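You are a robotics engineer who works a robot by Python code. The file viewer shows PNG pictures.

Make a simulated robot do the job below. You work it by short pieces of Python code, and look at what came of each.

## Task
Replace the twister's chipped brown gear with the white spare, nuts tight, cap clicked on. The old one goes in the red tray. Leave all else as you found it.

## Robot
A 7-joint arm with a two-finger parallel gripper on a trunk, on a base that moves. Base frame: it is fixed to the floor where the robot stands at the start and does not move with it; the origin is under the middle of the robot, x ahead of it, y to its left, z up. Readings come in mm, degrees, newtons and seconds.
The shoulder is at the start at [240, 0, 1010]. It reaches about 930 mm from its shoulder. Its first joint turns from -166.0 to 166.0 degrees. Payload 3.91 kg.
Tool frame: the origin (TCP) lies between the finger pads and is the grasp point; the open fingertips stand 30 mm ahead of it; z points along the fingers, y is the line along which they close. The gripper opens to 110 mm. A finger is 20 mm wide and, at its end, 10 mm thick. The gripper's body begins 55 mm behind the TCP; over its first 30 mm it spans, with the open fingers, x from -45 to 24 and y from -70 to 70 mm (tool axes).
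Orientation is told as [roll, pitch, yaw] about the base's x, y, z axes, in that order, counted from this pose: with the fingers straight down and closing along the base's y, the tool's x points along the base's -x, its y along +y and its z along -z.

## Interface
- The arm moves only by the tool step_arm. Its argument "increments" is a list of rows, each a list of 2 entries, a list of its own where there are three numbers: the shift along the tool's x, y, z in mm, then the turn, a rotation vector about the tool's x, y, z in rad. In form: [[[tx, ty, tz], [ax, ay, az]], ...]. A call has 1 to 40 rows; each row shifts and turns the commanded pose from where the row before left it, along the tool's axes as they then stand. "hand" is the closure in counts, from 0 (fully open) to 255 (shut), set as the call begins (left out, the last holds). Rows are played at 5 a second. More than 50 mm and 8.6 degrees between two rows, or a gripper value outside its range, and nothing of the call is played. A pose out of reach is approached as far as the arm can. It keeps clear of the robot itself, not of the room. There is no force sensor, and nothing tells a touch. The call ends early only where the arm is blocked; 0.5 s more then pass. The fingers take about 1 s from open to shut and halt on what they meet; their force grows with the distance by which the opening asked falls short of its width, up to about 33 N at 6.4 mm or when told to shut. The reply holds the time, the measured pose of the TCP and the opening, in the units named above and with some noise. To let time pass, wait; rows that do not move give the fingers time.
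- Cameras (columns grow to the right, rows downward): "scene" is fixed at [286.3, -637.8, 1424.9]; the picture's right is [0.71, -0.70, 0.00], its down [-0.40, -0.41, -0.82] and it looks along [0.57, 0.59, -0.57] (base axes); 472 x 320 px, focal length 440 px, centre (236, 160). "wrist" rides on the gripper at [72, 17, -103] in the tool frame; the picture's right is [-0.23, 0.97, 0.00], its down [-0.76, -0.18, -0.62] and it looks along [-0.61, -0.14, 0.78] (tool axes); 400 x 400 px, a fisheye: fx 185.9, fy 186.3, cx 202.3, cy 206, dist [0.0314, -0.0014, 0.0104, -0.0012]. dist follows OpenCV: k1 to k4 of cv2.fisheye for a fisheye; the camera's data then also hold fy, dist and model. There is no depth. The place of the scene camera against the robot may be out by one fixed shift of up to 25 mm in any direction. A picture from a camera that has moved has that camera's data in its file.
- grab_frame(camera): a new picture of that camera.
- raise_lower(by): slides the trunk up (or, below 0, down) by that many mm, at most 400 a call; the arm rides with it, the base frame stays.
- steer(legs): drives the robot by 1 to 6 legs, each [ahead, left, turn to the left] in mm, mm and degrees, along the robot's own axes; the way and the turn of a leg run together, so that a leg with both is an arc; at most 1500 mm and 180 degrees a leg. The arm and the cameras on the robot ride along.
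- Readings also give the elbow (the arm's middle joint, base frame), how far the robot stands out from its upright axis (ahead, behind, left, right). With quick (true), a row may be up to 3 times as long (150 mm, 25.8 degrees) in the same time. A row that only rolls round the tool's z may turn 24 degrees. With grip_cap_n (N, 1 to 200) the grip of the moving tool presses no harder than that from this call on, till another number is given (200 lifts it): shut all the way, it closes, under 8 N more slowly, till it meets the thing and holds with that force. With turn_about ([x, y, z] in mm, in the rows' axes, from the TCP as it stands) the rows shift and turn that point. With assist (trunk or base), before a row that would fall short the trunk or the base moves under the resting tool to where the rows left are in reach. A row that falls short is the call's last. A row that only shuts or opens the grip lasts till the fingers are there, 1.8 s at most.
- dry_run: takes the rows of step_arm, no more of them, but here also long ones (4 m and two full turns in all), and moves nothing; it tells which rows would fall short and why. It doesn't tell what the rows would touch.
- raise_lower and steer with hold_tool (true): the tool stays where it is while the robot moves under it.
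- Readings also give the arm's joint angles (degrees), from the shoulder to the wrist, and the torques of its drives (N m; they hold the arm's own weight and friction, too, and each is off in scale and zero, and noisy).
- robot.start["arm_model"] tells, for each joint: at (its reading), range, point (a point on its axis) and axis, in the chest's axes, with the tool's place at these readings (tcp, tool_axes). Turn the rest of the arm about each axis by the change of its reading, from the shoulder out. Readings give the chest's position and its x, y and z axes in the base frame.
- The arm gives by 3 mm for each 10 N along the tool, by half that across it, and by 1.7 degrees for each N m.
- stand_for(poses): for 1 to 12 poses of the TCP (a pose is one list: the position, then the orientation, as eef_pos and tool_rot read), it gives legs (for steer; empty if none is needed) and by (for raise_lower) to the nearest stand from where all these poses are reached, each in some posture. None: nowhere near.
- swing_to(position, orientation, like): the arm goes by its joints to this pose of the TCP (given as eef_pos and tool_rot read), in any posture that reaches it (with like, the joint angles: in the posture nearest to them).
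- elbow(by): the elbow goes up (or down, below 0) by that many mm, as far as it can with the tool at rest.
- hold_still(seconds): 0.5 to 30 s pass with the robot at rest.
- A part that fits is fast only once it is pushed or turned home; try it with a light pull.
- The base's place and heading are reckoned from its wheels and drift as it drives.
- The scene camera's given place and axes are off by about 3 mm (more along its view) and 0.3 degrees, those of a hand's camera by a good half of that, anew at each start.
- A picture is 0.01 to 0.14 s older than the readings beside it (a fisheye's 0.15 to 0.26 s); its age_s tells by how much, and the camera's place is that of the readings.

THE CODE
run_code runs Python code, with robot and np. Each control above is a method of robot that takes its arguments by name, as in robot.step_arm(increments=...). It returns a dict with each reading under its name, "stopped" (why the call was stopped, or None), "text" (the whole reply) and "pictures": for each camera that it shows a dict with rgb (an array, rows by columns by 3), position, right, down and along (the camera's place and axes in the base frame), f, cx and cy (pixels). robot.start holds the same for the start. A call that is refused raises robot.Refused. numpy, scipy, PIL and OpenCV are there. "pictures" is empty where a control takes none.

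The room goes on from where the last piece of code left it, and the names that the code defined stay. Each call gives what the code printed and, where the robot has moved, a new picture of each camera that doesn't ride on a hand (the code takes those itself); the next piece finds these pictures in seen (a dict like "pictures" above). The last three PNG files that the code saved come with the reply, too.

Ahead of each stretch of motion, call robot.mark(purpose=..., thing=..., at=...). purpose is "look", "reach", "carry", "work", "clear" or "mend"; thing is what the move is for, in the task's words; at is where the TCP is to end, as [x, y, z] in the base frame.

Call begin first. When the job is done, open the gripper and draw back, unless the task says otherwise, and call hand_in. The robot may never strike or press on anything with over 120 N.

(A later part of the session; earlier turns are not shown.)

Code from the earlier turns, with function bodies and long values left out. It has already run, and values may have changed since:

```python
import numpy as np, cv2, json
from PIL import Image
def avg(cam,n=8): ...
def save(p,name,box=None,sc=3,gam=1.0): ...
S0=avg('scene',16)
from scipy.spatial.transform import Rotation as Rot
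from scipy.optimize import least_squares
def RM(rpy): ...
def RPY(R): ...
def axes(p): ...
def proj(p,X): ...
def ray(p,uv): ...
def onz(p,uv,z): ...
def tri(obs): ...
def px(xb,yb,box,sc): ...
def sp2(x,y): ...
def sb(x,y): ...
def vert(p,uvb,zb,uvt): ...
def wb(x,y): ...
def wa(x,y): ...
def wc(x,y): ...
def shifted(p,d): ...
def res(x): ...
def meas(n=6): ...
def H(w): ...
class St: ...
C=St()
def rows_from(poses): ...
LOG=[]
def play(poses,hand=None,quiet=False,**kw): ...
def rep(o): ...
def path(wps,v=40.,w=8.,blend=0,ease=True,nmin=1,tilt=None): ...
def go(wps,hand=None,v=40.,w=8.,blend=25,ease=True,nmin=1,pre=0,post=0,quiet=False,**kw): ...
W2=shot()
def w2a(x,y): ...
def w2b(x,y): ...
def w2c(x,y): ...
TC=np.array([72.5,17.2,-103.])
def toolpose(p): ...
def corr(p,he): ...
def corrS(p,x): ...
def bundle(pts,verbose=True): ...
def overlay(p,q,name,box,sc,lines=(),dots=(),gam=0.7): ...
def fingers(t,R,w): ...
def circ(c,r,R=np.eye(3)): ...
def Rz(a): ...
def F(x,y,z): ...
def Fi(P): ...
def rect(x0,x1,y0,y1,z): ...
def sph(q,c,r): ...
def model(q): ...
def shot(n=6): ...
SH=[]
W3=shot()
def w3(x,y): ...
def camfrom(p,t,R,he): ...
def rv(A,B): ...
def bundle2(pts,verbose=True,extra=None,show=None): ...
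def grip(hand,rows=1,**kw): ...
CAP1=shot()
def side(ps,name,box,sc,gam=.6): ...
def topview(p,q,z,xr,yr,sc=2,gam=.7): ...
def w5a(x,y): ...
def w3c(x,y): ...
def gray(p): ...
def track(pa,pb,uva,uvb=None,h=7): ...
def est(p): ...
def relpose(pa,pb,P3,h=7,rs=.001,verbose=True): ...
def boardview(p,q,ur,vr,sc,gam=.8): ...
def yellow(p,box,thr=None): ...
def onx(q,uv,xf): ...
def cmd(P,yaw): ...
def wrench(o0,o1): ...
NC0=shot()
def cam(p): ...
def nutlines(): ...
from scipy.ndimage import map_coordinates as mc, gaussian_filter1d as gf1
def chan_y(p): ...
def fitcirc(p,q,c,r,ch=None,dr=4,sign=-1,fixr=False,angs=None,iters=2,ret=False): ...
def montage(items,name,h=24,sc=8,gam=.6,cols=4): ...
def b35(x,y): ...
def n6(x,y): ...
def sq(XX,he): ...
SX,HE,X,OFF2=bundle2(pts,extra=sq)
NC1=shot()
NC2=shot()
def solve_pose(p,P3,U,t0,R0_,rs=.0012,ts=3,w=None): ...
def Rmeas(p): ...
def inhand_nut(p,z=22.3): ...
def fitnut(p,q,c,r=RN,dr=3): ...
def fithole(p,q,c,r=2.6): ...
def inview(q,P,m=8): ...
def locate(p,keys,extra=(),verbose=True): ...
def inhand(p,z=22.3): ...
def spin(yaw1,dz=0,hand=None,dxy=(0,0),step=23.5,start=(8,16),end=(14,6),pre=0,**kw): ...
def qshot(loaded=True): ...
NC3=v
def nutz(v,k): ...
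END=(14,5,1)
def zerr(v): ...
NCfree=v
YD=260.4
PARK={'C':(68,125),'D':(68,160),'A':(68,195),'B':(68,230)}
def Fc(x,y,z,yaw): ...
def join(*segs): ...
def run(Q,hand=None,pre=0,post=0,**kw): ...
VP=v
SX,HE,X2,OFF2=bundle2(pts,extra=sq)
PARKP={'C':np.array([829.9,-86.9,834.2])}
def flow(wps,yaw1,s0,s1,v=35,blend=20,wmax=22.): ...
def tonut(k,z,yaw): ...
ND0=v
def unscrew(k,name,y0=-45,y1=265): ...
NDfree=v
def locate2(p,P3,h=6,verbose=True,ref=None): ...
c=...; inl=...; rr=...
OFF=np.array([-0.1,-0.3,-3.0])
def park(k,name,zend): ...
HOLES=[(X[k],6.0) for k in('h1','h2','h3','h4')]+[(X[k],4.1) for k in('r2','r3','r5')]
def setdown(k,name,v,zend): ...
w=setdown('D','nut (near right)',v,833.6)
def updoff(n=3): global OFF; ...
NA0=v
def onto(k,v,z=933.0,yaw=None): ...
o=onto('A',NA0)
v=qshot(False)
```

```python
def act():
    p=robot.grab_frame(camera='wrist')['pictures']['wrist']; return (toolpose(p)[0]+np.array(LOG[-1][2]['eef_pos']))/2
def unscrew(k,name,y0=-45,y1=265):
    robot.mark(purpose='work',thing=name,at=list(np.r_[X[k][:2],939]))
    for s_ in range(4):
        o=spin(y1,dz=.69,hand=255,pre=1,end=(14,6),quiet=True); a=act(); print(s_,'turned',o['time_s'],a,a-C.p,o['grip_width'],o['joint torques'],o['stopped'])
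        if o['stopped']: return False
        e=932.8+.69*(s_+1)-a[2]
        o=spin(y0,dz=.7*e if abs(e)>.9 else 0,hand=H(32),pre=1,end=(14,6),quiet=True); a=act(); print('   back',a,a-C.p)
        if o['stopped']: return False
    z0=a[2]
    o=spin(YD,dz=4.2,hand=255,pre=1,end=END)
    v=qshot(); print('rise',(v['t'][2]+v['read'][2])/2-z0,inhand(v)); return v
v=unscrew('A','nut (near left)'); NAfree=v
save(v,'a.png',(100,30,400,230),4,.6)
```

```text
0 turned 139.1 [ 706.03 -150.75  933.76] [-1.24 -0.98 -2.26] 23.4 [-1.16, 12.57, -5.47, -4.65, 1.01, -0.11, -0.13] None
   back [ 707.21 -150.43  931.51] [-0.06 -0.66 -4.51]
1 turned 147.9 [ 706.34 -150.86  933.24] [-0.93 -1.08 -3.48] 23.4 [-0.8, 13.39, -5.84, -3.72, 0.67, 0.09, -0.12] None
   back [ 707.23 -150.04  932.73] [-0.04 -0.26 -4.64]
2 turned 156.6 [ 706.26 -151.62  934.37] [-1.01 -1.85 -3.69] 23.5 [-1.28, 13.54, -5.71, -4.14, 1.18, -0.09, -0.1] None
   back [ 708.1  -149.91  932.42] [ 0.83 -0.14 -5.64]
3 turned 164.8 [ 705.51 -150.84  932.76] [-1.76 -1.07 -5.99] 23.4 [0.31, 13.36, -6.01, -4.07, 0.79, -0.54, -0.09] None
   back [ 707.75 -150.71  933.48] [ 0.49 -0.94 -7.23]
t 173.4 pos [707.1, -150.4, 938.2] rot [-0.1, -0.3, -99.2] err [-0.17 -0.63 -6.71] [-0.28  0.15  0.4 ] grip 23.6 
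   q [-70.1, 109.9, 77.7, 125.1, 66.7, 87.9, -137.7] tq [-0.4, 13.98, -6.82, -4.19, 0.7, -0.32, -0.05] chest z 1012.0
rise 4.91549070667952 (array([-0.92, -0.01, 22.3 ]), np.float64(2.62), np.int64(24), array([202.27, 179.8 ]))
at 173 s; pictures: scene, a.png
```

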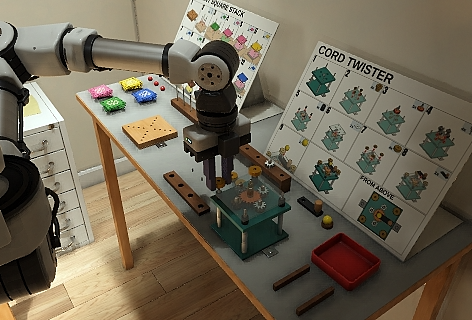

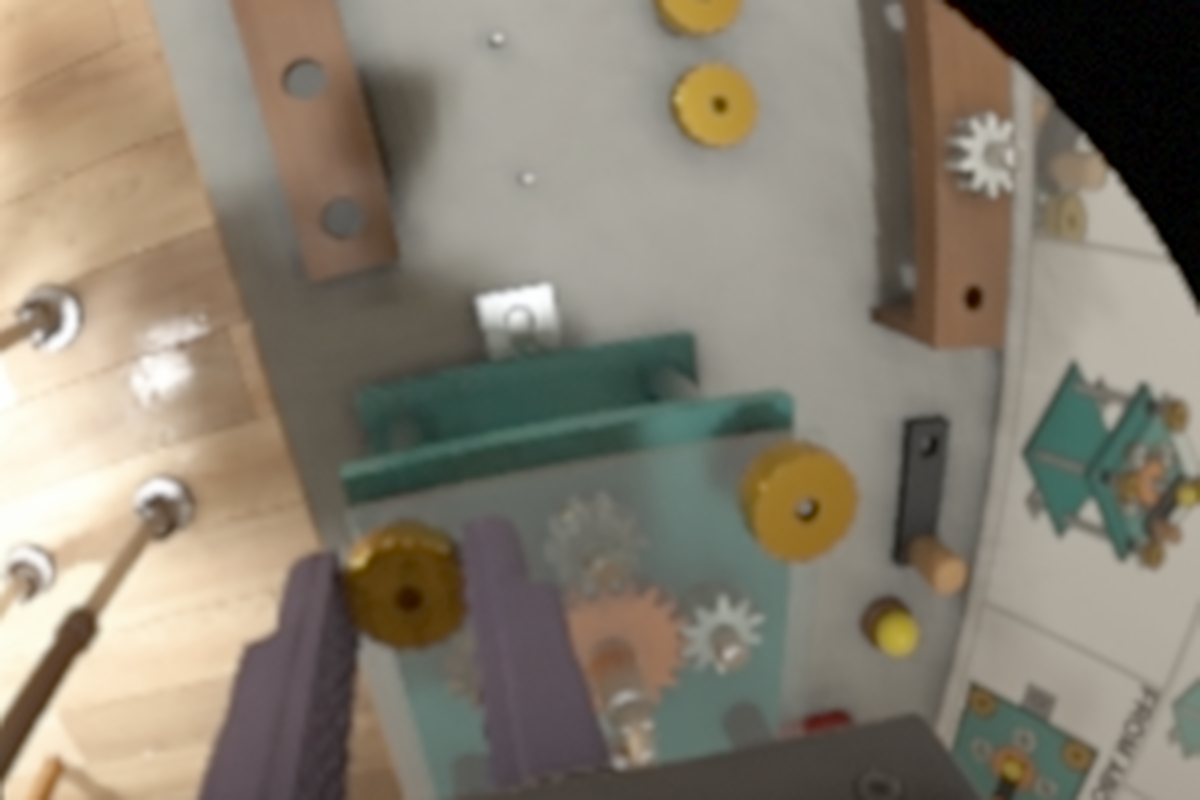

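```python
updoff(1); OFF[:2]=[-.2,-.8]
v=park('A','nut (near left)',833.8); print(inhand(v))
w=setdown('A','nut (near left)',v,833.7); print(inhand(w))
updoff(2)
robot.mark(purpose='reach',thing='nut (far left)',at=list(np.r_[X['B'][:2],933]))
o=run(tonut('B',948,-45),post=2,quick=True); print(o["joints allow a turn about the tool's z of"])
v=qshot(False); locate(v,'B'); NB0=v
overlay(v,v['q'],'a.png',(0,0,400,260),3.5,nutlines(),dots=[X[k] for k in 'ABCD'],gam=.6)
print(v['bR'].T@(X['B']-v['bt']))
```

```text
OFF [-0.22 -0.77 -6.52]
t 176.5 pos [842.9, -17.4, 839.9] rot [0.2, -0.1, -99.6] err [ 1.37  0.13 -7.42] [-0.13 -0.18  0.  ] grip 23.6 
   q [-65.6, 98.7, 92.5, 97.3, 81.6, 86.3, -111.8] tq [-0.08, 18.18, -7.99, -0.98, 0.06, -0.05, 0.01] chest z 1008.7
(array([-0.74, -0.25, 22.3 ]), np.float64(2.4), np.int64(14), array([201.91, 179.67]))
t 177.5 pos [841.4, -16.7, 834.8] rot [0.1, -0.1, -99.6] err [-0.13  0.83 -6.  ] [-0.12 -0.08  0.  ] grip 23.6 
   q [-65.6, 98.3, 93.0, 97.3, 82.1, 85.8, -111.9] tq [-0.06, 18.18, -8.02, -0.75, 0.14, -0.15, -0.1] chest z 1008.7
t 178.5 pos [842.6, -16.9, 835.1] rot [0.1, -0.1, -99.6] err [ 1.07  0.63 -6.2 ] [-0.12 -0.08  0.  ] grip 37.3 
   q [-65.6, 98.4, 92.9, 97.3, 82.0, 85.9, -111.8] tq [0.48, 18.38, -7.76, -0.9, 0.11, -0.08, -0.04] chest z 1008.7
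located [841.62 -17.41 833.99] [  0.05  -0.06 -99.51] -cmd [ 0.08  0.12 -7.31] -read [-0.18 -0.54 -0.41] 3 res [-0.21  0.06  0.42  0.01 -0.01 -0.06]
(array([-0.31,  0.03, 22.3 ]), np.float64(2.49), np.int64(14), array([202.14, 179.13]))
OFF [ 0.54  0.31 -7.  ]
t 182.9 pos [789.4, -165.8, 948.2] rot [0.1, 0.0, -45.3] err [ 0.5  -0.66 -6.8 ] [ 0.07 -0.07 -0.3 ] grip 37.3 
   q [-56.5, 100.5, 75.8, 109.1, 75.4, 99.7, 169.9] tq [0.58, 16.5, -7.55, -1.75, 0.0, 0.02, -0.04] chest z 1008.9
[0.0, -350.0]
located [ 788.39 -165.2   947.69] [  0.07  -0.01 -45.18] -cmd [-0.51 -0.06 -7.31] ['B'] [2.86] res [-0. -0.]
[-0.47  0.96 37.34]
at 183 s; pictures: scene, a.png
```

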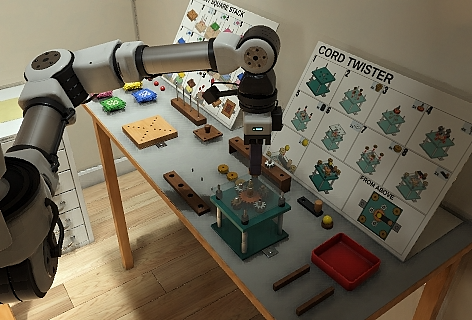

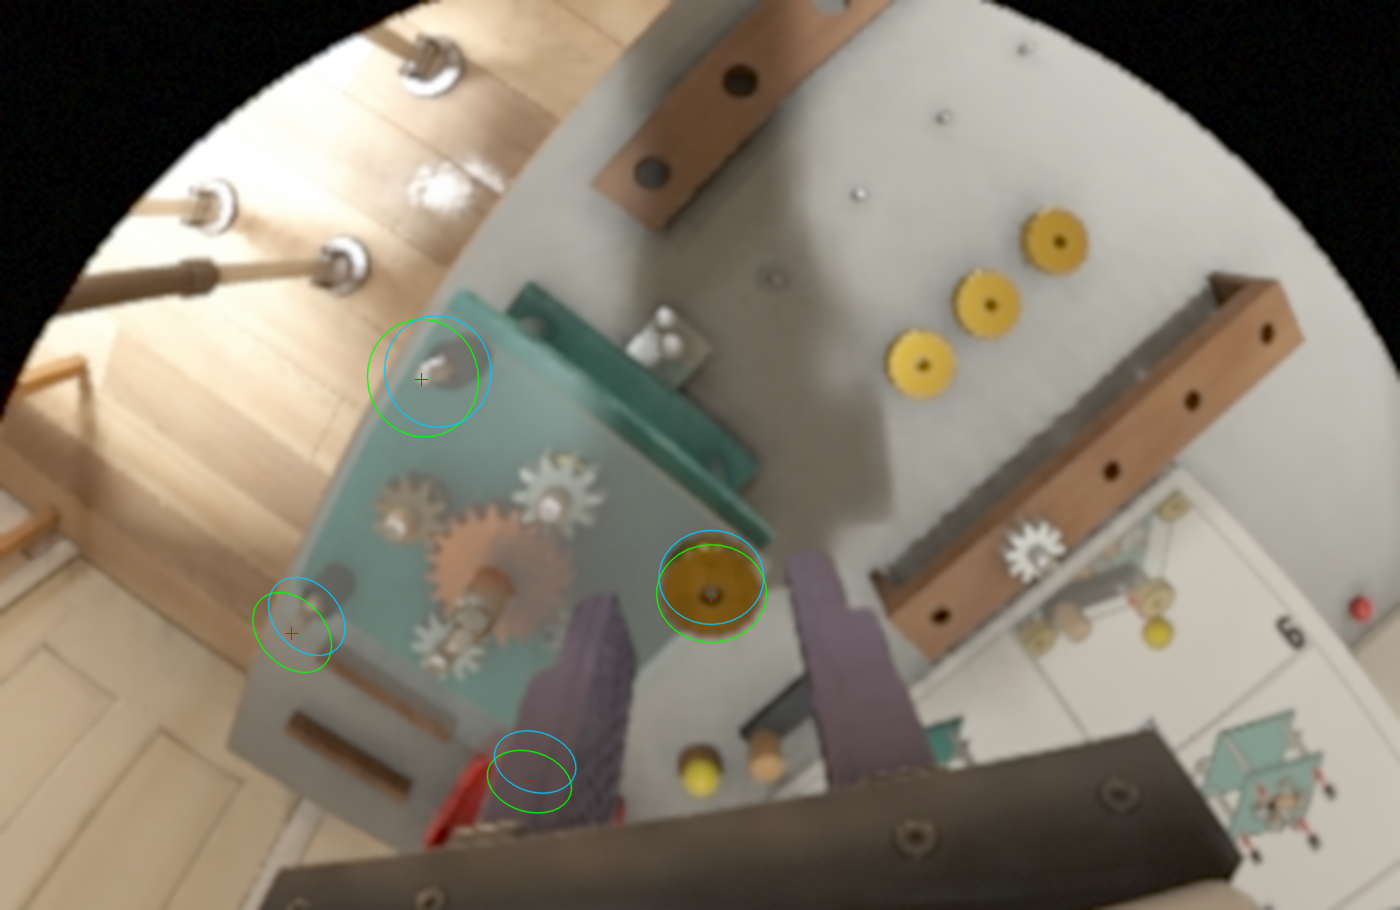

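```python
o=onto('B',NB0,yaw=-39)
v=unscrew('B','nut (far left)',y0=-39,y1=273); NBfree=v
save(v,'a.png',(0,30,400,230),3.5,.6)
```

```text
t 183.7 pos [789.6, -164.9, 932.6] rot [0.1, 0.0, -39.2] err [-0.36 -0.13 -7.71] [ 0.08 -0.06 -0.2 ] grip 37.3 
   q [-56.6, 99.9, 77.5, 109.6, 76.4, 98.2, 163.9] tq [0.3, 16.59, -7.6, -1.3, 0.06, -0.14, -0.05] chest z 1008.9
0 turned 187.9 [ 790.03 -164.43  933.72] [ 0.07  0.34 -7.28] 23.8 [-0.79, 15.34, -6.41, -3.39, 0.66, -0.21, -0.13] None
   back [ 790.25 -164.43  933.9 ] [ 0.29  0.33 -7.09]
1 turned 196.3 [ 789.44 -164.88  934.13] [-0.51 -0.11 -7.56] 23.6 [-0.89, 16.25, -7.5, -3.32, 0.7, -0.25, -0.1] None
   back [ 789.25 -164.6   932.86] [-0.71  0.17 -8.83]
2 turned 204.8 [ 789.59 -164.93  933.46] [-0.37 -0.16 -8.91] 23.6 [-0.87, 16.07, -7.13, -4.04, 0.68, -0.18, -0.05] None
   back [ 789.2  -165.19  933.98] [-0.76 -0.42 -9.38]
3 turned 213.6 [ 789.08 -164.01  934.95] [-0.88  0.75 -9.11] 23.8 [-0.07, 15.83, -6.86, -2.96, 0.21, -0.03, -0.08] None
   back [ 789.77 -165.26  934.39] [-0.19 -0.5  -9.66]
t 221.8 pos [790.9, -163.9, 937.4] rot [0.1, 0.0, -99.5] err [  0.94   0.87 -10.85] [-0.02 -0.1   0.1 ] grip 23.3 
   q [-58.1, 107.8, 82.0, 109.5, 70.8, 91.3, -133.5] tq [0.41, 16.16, -7.87, -2.91, 0.1, -0.01, -0.04] chest z 1008.3
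rise 3.7041053858127952 (array([-0.64, -0.03, 22.3 ]), np.float64(2.6), np.int64(24), array([202.16, 179.5 ]))
at 222 s; pictures: scene, a.png
```

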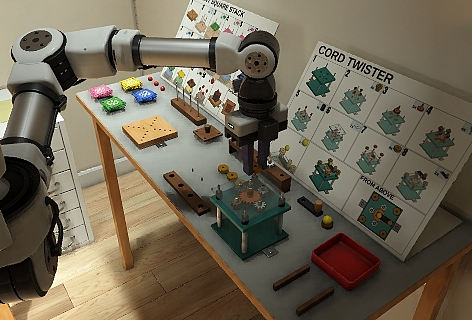

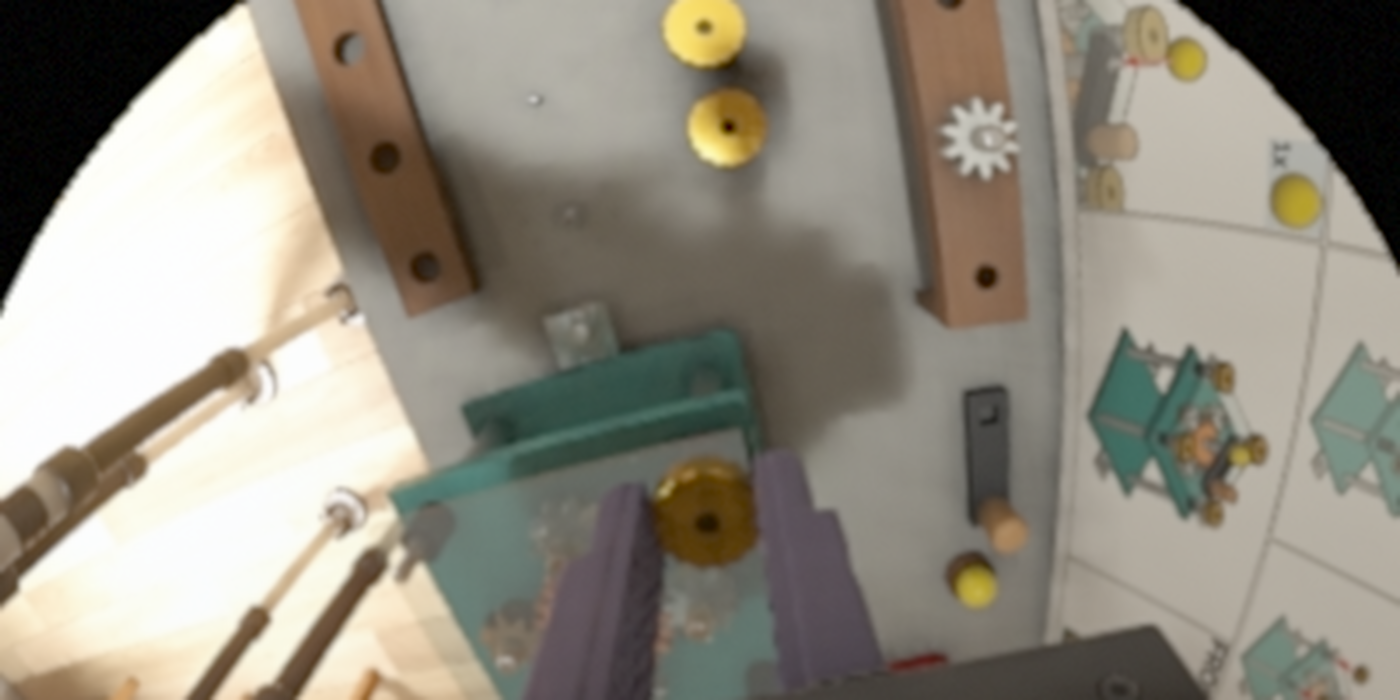

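```python
updoff(1); OFF[:2]=[0,0]
v=park('B','nut (far left)',834.0); print(inhand(v))
w=setdown('B','nut (far left)',v,833.8); print(inhand(w))
updoff(2)
O=np.mean([X[k] for k in 'ABCD'],0); ang=np.degrees(np.arctan2(*(X['B']+X['C']-X['A']-X['D'])[1::-1])); print(O,ang)
robot.mark(purpose='reach',thing='clear cover',at=list(F(0,0,922)))
o=go([(C.p[0],C.p[1],C.p[2]+22,YD)],ease=False,v=22)
P=np.array(Fc(0,0,958,0)[:3]); zt=975-OFF[2]
Q=flow([(C.p[0],C.p[1],zt),(P[0],P[1],zt),P],ang,28,12,wmax=20)
o=run(Q,hand=0,post=2,quick=True)
CV0=qshot(False); locate2(CV0,HOLES)
save(CV0,'a.png',(0,0,400,260),3.5,.7)
S10=avg('scene',8); save(S10,'b.png',(195,140,305,240),12,.7)
```

```text
OFF [  0.22   0.87 -10.16]
t 225.0 pos [847.1, 15.5, 845.2] rot [0.1, 0.1, -99.6] err [-0.22 -0.65 -5.96] [ 0.08 -0.12 -0.  ] grip 23.3 
   q [-66.9, 97.5, 91.4, 93.6, 82.8, 88.1, -107.0] tq [-0.27, 18.32, -8.01, -0.77, 0.18, -0.24, -0.03] chest z 1008.6
(array([-0.51, -0.85, 22.3 ]), np.float64(2.58), np.int64(17), array([201.1 , 179.57]))
t 226.1 pos [847.4, 17.5, 834.8] rot [0.1, 0.1, -99.6] err [ 0.08  1.35 -5.66] [ 0.08 -0.12 -0.  ] grip 23.3 
   q [-66.9, 96.8, 92.2, 93.5, 83.6, 87.4, -106.9] tq [0.49, 17.32, -6.61, -0.97, 0.03, -0.08, -0.02] chest z 1008.8
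t 227.1 pos [847.8, 16.9, 832.1] rot [0.1, 0.1, -99.6] err [ 0.48  0.75 -8.86] [ 0.08 -0.12 -0.  ] grip 37.4 
   q [-66.9, 96.7, 92.3, 93.6, 83.7, 87.2, -106.9] tq [0.04, 19.17, -8.1, -0.43, 0.08, -0.16, -0.05] chest z 1008.6
located [847.22  16.72 831.4 ] [  0.05   0.07 -99.64] -cmd [-0.1   0.57 -9.56] -read [ 0.13  0.19 -0.2 ] 1 res [ 0. -0.]
(array([-1.76, -0.28, 22.3 ]), np.float64(2.46), np.int64(9), array([202.18, 180.77]))
OFF [-0.81 -0.18 -8.01]
[ 740.82 -199.03  910.43] -9.85535568783655
t 228.1 pos [847.8, 15.2, 854.5] rot [0.1, 0.1, -99.6] err [ 0.48 -0.95 -8.46] [ 0.08 -0.12 -0.  ] grip 37.4 
   q [-66.7, 97.8, 89.9, 93.0, 82.4, 89.6, -106.7] tq [-0.26, 19.41, -7.98, -0.78, 0.04, -0.02, -0.14] chest z 1007.9
t 232.0 pos [741.6, -199.2, 956.4] rot [0.1, -0.2, -10.0] err [-0.03 -0.35 -9.61] [ 0.06 -0.21 -0.14] grip 109.9 
   q [-56.8, 102.4, 73.3, 117.4, 71.3, 98.6, 126.0] tq [-0.1, 14.36, -7.49, -2.22, 0.02, -0.1, -0.09] chest z 1009.3
located [ 742.72 -199.09  955.2 ] [ 0.02 -0.08 -9.94] -cmd [  1.09  -0.24 -10.8 ] -read [ 0.86  0.72 -0.88] 4 res [ 0.1   0.07 -0.24  0.01 -0.15 -0.14  0.55  0.05]
at 232 s; pictures: scene, a.png, b.png
```

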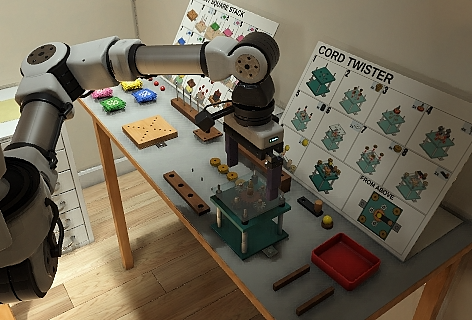

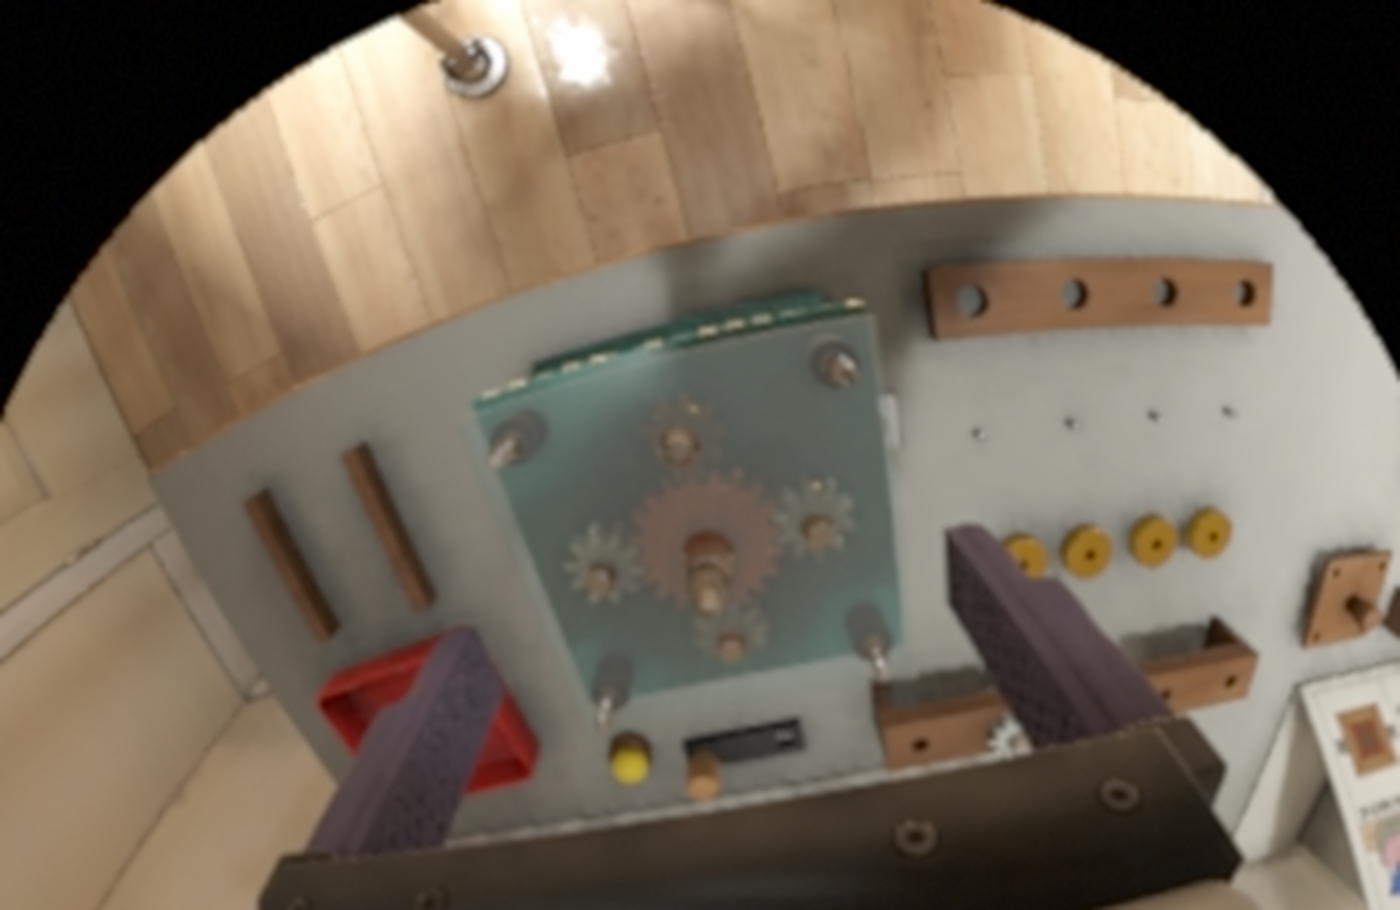

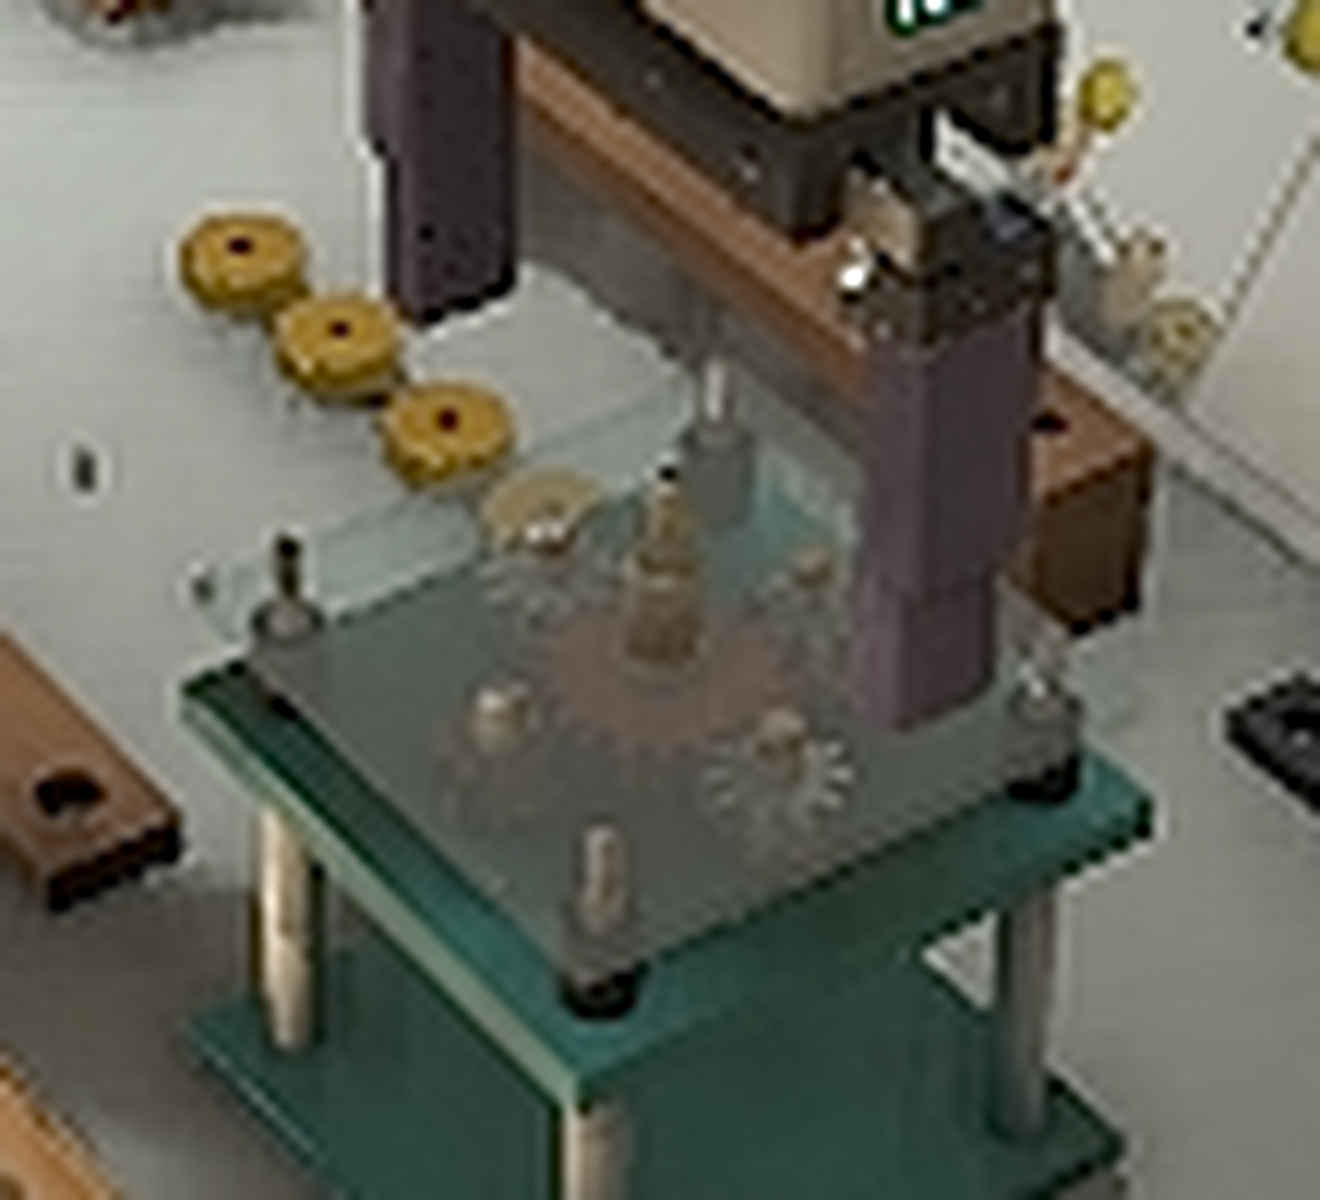

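```python
def tv(p,q,z,r=70,sc=5.4,c=(0,0),gam=.7,stretch=True,ry=None):
    ry=ry or r
    im=topview(p,q,z,(c[0]-r,c[0]+r),(c[1]-ry,c[1]+ry),sc,gam).astype(np.float32)
    if stretch:
        lo,hi=np.percentile(im,1),np.percentile(im,97); im=np.clip((im-lo)/(hi-lo)*255,0,255)
    return np.ascontiguousarray(im.astype(np.uint8))
def ticks(im,r,sc,vals,c=(0,0)):
    for a in vals:
        k=int(round((r-a)*sc))
        for b in range(0,im.shape[0],60): cv2.line(im,(k,b),(k,b+10),(255,0,0),1); cv2.line(im,(b,k),(b+10,k),(255,0,0),1)
    return im
locate(NC0,'ABD',verbose=False); locate(NC2,'ABD',verbose=False); locate(NDfree,'A',verbose=False)
ims=[ticks(tv(p,p['q'],900.4),70,5.4,[-52,52]) for p in(NC0,NC2,CV0,ND0)]
Image.fromarray(np.concatenate([np.concatenate(ims[:2],1),np.concatenate(ims[2:],1)],0)).save('a.png')
qS=corrS(S0,SX)
overlay(S10,qS,'b.png',(205,160,297,230),15,[rect(-52,52,-52,52,900.4),(rect(-52,52,-52,52,896.4),1)])
```

```text
at 232 s; pictures: a.png, b.png
```

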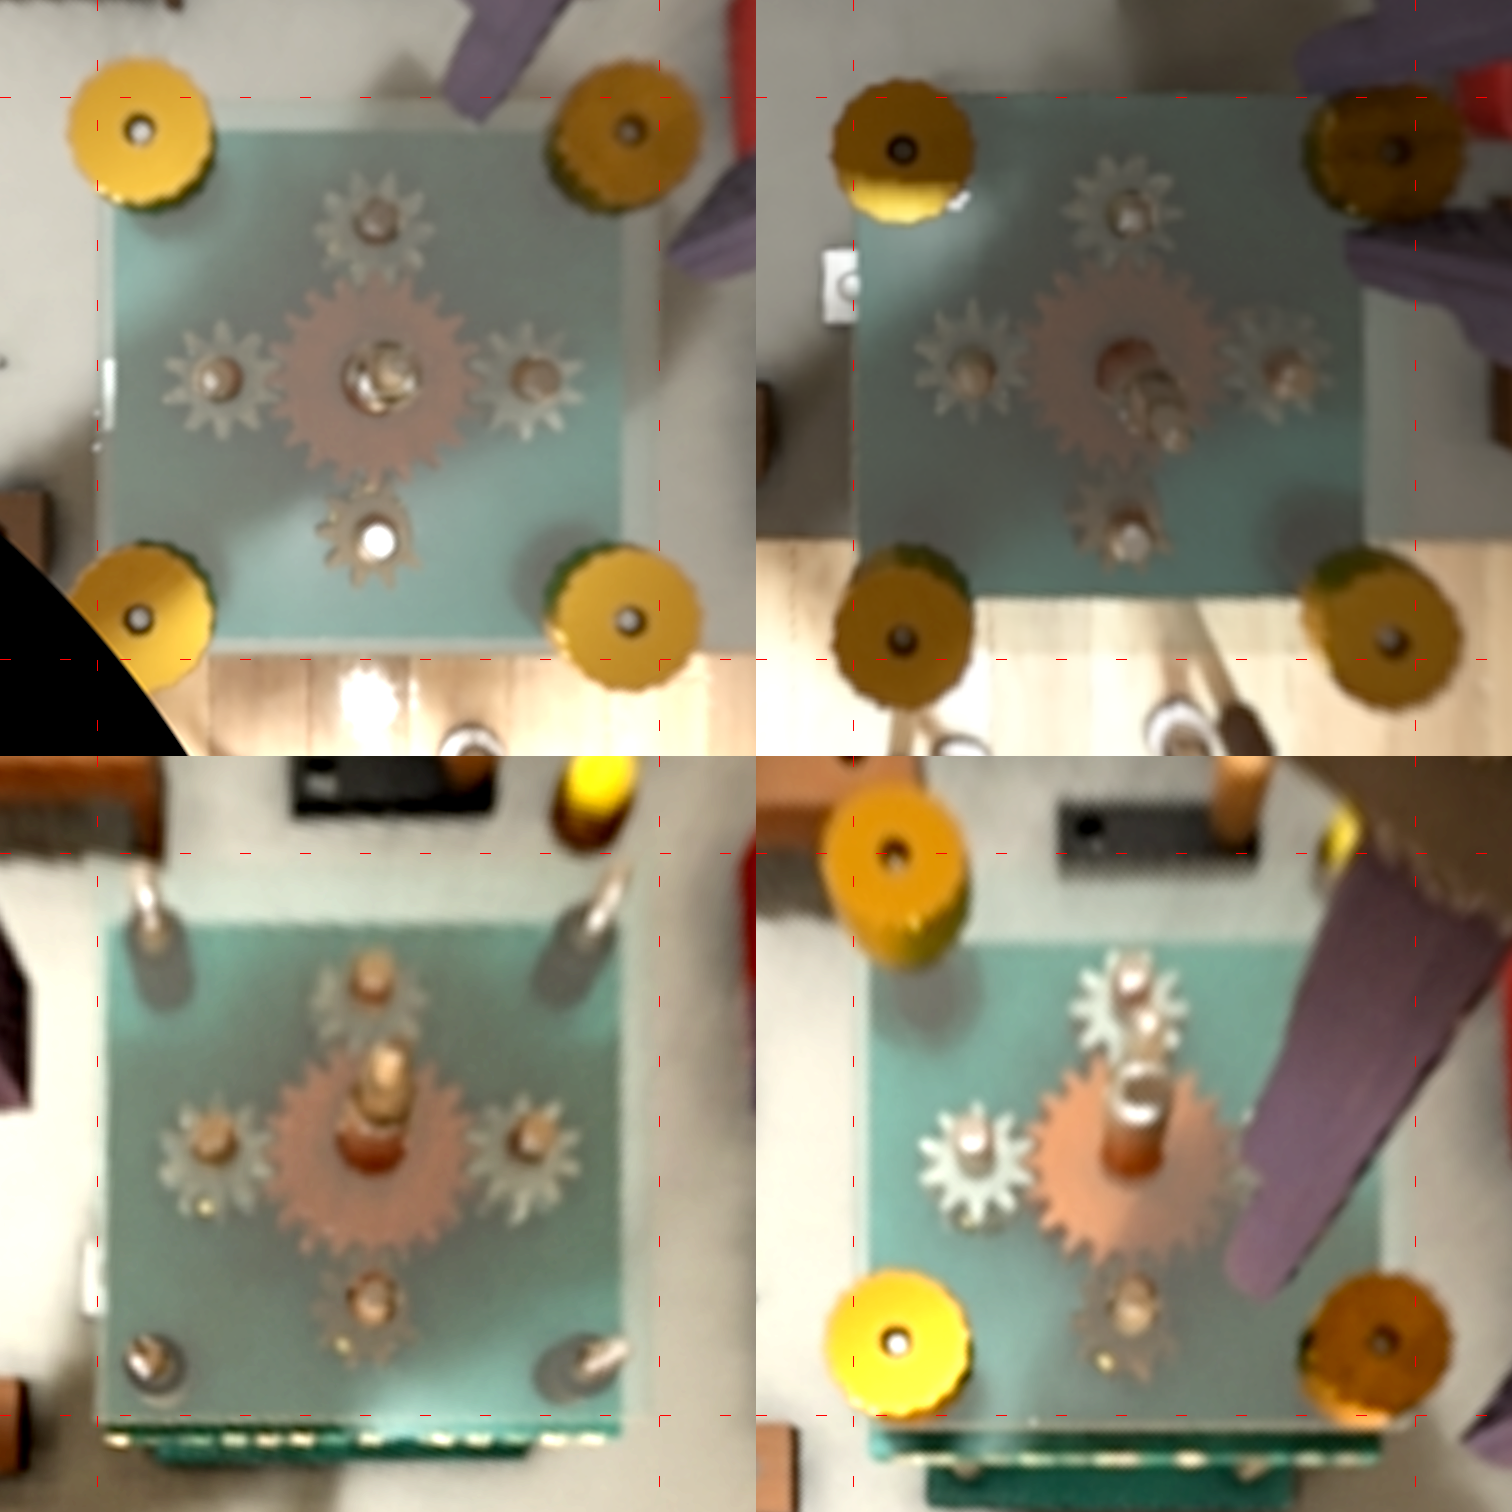

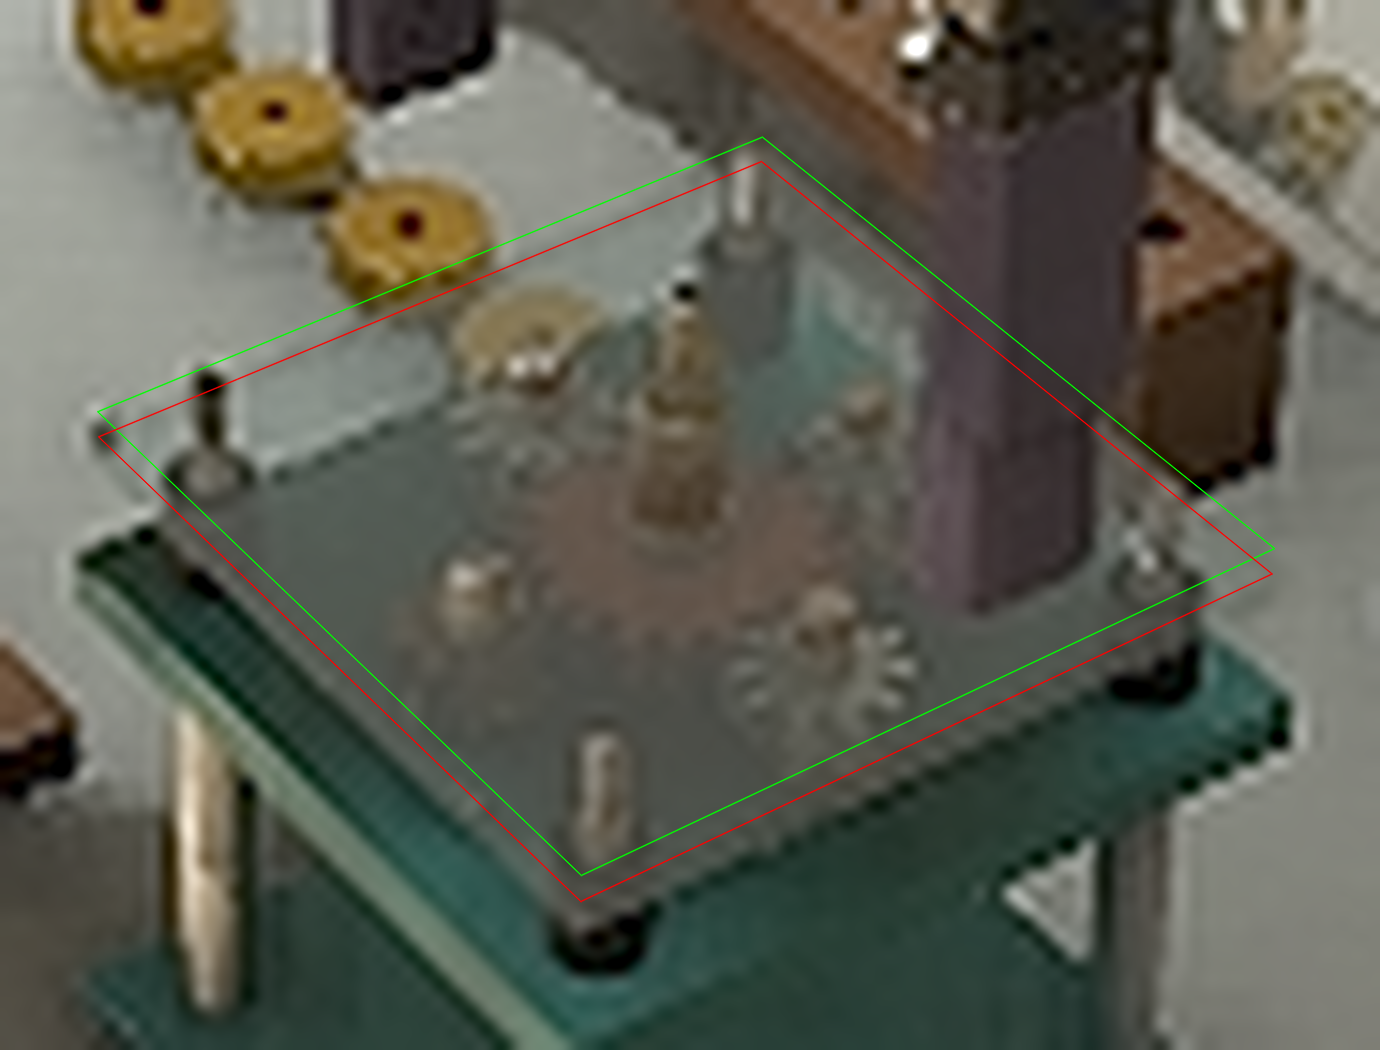

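```python
PL=dict(x0=-55.,x1=55.,y0=-55.,y1=55.,z=878.)
def Fv(x,y,z): 
    x,y=np.broadcast_arrays(np.array(x,float),np.array(y,float)); c,s_=np.cos(np.radians(ang)),np.sin(np.radians(ang))
    return np.stack([O[0]+c*x-s_*y,O[1]+s_*x+c*y,0*x+z],-1)
def fingermask(p,P,q,t,R):
    """True where the ray to P is clear of the hand"""
    uv=proj(q,P); m=np.zeros((400,400),np.uint8); q0=camfrom(p,np.zeros(3),np.eye(3),HE); w=p['grip']
    for s_ in(1,-1):
        V=np.array([[x,s_*y,z] for x in(-11,11) for (y,z) in[(w/2-1,31),(w/2+11,31),(w/2+11,5),(w/2+18,5),(w/2+18,-25),(w/2-1,-25),(w/2-1,-50),(w/2+18,-50)]])
        cv2.fillConvexPoly(m,cv2.convexHull(proj(q0,V).astype(np.int32)),1)
    cv2.fillPoly(m,[np.array([[60,250],[335,203],[400,200],[400,400],[0,400]],np.int32)],1)
    yy,xx=np.mgrid[:400,:400]; m[np.hypot(xx-202,yy-206)>207]=1; m=cv2.dilate(m,np.ones((5,5),np.uint8))
    u=np.clip(uv,0,399).astype(int); return (m[u[:,1],u[:,0]]==0)&(uv>3).all(1)&(uv<397).all(1)
def plate_edges(p,t,R,dr=3.5):
    q=camfrom(p,t,R,HE); cf=Fi(q['position']); im=np.asarray(p['rgb'],np.float32)
    out=[]; s=np.arange(-48,48.1,2.); ds=np.arange(-dr,dr,.1)
    for key,ax,sg in[('x0',0,-1),('x1',0,1),('y0',1,-1),('y1',1,1)]:
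        if sg*cf[ax]>sg*PL[key]-1: continue
        a=PL[key]+sg*ds[None,:]+0*s[:,None]; b=s[:,None]+0*ds[None,:]
        P=Fv(a,b,PL['z']) if ax==0 else Fv(b,a,PL['z'])
        uv=proj(q,P.reshape(-1,3)).reshape(len(s),-1,2)
        pr=[mc(im[...,c],[uv[...,1]-.5,uv[...,0]-.5],order=3,mode='nearest') for c in(0,1)]
        d=gf1(pr[0],3,axis=1,order=1,mode='nearest'); k=d.argmax(1); st=d.max(1)
        green=(pr[1]-pr[0])[:,0]-(pr[1]-pr[0])[:,-1]
        ok=fingermask(p,P[:,len(ds)//2],q,t,R)&(k>3)&(k<len(ds)-4)&(st>.25)&(green>4)&((pr[1]-pr[0])[:,0]>4)
        for i in np.where(ok)[0]: out.append((key,ax,uv[i,k[i]],ray(camfrom(p,np.zeros(3),np.eye(3),HE),uv[i,k[i]])))
    return out
def edge_res(ed,t,R,he,pl):
    D=np.array([e[3] for e in ed])@R.T; c=t+R@(TC+he[:3]); P=c+D*((pl['z']-c[2])/D[:,2])[:,None]
    Pf=(P-O)@Rz(ang); return np.array([Pf[i,e[1]]-pl[e[0]] for i,e in enumerate(ed)])
cal=[]
for n,p,ks in[('NC0',NC0,'ABD'),('NC1',NC1,'ABD'),('NC2',NC2,'ABD'),('NC3',NC3,'ABD'),('ND0',ND0,'ABD'),('NCfree',NCfree,'ABD'),('W3',W3,'CD'),('W2',W2,'CD'),('CAP1',CAP1,'CD')]:
    p.setdefault('grip',40.3)
    if n not in('W2','W3','CAP1','NCfree'): locate(p,ks,verbose=False)
    ed=plate_edges(p,p['bt'],p['bR']); r=edge_res(ed,p['bt'],p['bR'],HE,PL); cal.append((p,ed))
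    print(n,Fi(camfrom(p,p['bt'],p['bR'],HE)['position']),{k:(sum(e[0]==k for e in ed),round(float(np.median([x for x,e in zip(r,ed) if e[0]==k])),2),round(float(np.std([x for x,e in zip(r,ed) if e[0]==k])),2)) for k in set(e[0] for e in ed)})
def f(x):
    pl=dict(zip(['x0','x1','y0','y1','z'],x)); return np.concatenate([edge_res(ed,p['bt'],p['bR'],HE,pl) for p,ed in cal])
o_=least_squares(f,list(PL.values()),loss='cauchy',f_scale=.3); print(o_.x,np.median(np.abs(o_.fun)))
```

```text
NC0 [  -7.14   14.32 1036.18] {'y0': (31, 0.1, 0.33), 'y1': (35, -0.3, 0.52), 'x0': (35, 0.2, 0.1), 'x1': (24, -0.3, 0.09)}
NC1 [  -5.85   12.46 1035.21] {'y0': (29, 0.0, 0.51), 'y1': (35, -0.3, 0.19), 'x0': (35, 0.2, 0.12), 'x1': (26, -0.3, 0.09)}
NC2 [  40.55   30.27 1035.93] {'y0': (13, 0.3, 0.15), 'y1': (29, -0.4, 0.98), 'x0': (34, 0.6, 0.14), 'x1': (17, 0.3, 0.43)}
NC3 [  -5.84   12.71 1036.68] {'y0': (30, 0.0, 0.44), 'y1': (35, -0.3, 0.25), 'x0': (35, 0.2, 0.11), 'x1': (26, -0.3, 0.11)}
ND0 [ -89.83   12.88 1049.37] {'y0': (7, 0.5, 0.09), 'y1': (31, -0.3, 0.06), 'x1': (28, -0.7, 0.17)}
NCfree [  58.6    29.16 1042.6 ] {'y0': (12, 0.25, 0.14), 'y1': (28, -0.55, 0.65), 'x0': (34, 0.5, 0.16)}
W3 [ -16.34  -70.23 1054.35] {'y1': (15, -0.1, 0.55), 'x0': (27, 0.6, 0.17)}
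W2 [ -22.76  -70.78 1104.85] {'y1': (23, -0.2, 0.21), 'x0': (12, 0.45, 0.41), 'x1': (6, 0.05, 0.12)}
CAP1 [ -15.58  -70.85 1084.55] {'x0': (21, 0.3, 0.29), 'x1': (7, 0.2, 0.07)}
[-54.9   54.96 -55.15  54.88 877.37] 0.12458215961286001
at 232 s; pictures: none, as the robot has not moved
```

```python
PL=dict(zip(['x0','x1','y0','y1','z'],o_.x))
def locplate(p,verbose=True,holes=True):
    t0=(p['t']+p['read'])/2; R00=Rmeas(p); t,R=t0,R00
    for it in range(3):
        ed=plate_edges(p,t,R,dr=3.5 if it==0 else 2.2)
        def f(x):
            Rn=Rot.from_rotvec(x[3:]/300).as_matrix()@R00
            return np.r_[edge_res(ed,t0+x[:3],Rn,HE,PL)/.25/2,x[:3]/1.5,x[3:5]/300/.001,x[5]/300/.003]
        o=least_squares(f,np.r_[t-t0,rv(R,R00)*300],loss='cauchy',f_scale=.7); t=t0+o.x[:3]; R=Rot.from_rotvec(o.x[3:]/300).as_matrix()@R00
    p['bt'],p['bR']=t,R; p['q']=camfrom(p,t,R,HE); r=edge_res(ed,t,R,HE,PL)
    if verbose: print('plate: tcp in F',Fi(t),'rpy',RPY(R)-[0,0,ang],'-cmd',t-p['cp'],'-read',t-t0,{k:(sum(e[0]==k for e in ed),round(float(np.median([abs(x) for x,e in zip(r,ed) if e[0]==k])),2)) for k in sorted(set(e[0] for e in ed))})
    return t,R
for p in(NC0,ND0,CV0): b=p['bt'].copy(); locplate(p); print('  vs holes',p['bt']-b)
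def moveF(v,x,y,z,yaw=None,gain=1.,speed=8,**kw):
    d=(F(x,y,z)-v['bt']); d[:2]*=gain
    yw=C.yaw if yaw is None else C.yaw+((yaw-RPY(v['bR'])[2]+180)%360-180)*gain
    kw.setdefault('post',2)
    return go([tuple(C.p+d)+(yw,)],v=speed,**kw)
robot.mark(purpose='reach',thing='clear cover',at=list(F(0,0,918)))
o=moveF(CV0,0,0,931,ang,speed=12)
CV1=qshot(False); locplate(CV1)
L=[rect(-53,53,-53,53,896.8)]+[(l,1) for l in fingers(CV1['bt'],CV1['bR'],109.9)]
overlay(CV1,CV1['q'],'a.png',(90,60,320,240),6,L); save(CV1,'b.png',(90,60,320,240),6,.7)
```

```text
plate: tcp in F [ 41.38 -40.34 933.18] rpy [  0.05  -0.11 -35.  ] -cmd [-0.51 -0.79  0.28] -read [ 0.5  -0.5   0.33] {'x0': (35, 0.09), 'x1': (23, 0.1), 'y0': (31, 0.1), 'y1': (32, 0.1)}
  vs holes [ 0.1  -0.03 -0.09]
plate: tcp in F [-42.03 -42.15 947.02] rpy [  0.07  -0.1  -35.26] -cmd [-0.32 -0.62 -1.18] -read [-0.92  0.   -1.27] {'x1': (28, 0.1), 'y0': (6, 0.01), 'y1': (31, 0.0)}
  vs holes [-0.36 -0.09  0.57]
plate: tcp in F [  1.09  -0.29 956.45] rpy [ 0.02 -0.07 -0.17] -cmd [ 0.21 -0.65 -9.55] -read [-0.02  0.31  0.37] {'x1': (39, 0.11), 'y0': (40, 0.1), 'y1': (49, 0.1)}
  vs holes [-0.88 -0.41  1.25]
t 233.3 pos [741.0, -199.2, 932.0] rot [-0.1, 0.0, -9.8] err [ 0.39 -0.82 -8.55] [-0.1   0.02 -0.11] grip 109.9 
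   q [-57.2, 100.6, 75.9, 119.2, 73.9, 96.8, 125.4] tq [0.28, 14.96, -7.18, -1.82, 0.06, -0.06, -0.07] chest z 1009.3
plate: tcp in F [ -0.12  -0.03 930.92] rpy [-0.02 -0.04  0.11] -cmd [ 0.08 -0.66 -9.64] -read [-0.02 -0.3  -0.86] {'x1': (35, 0.11), 'y0': (33, 0.09), 'y1': (36, 0.1)}
at 233 s; pictures: scene, a.png, b.png
```

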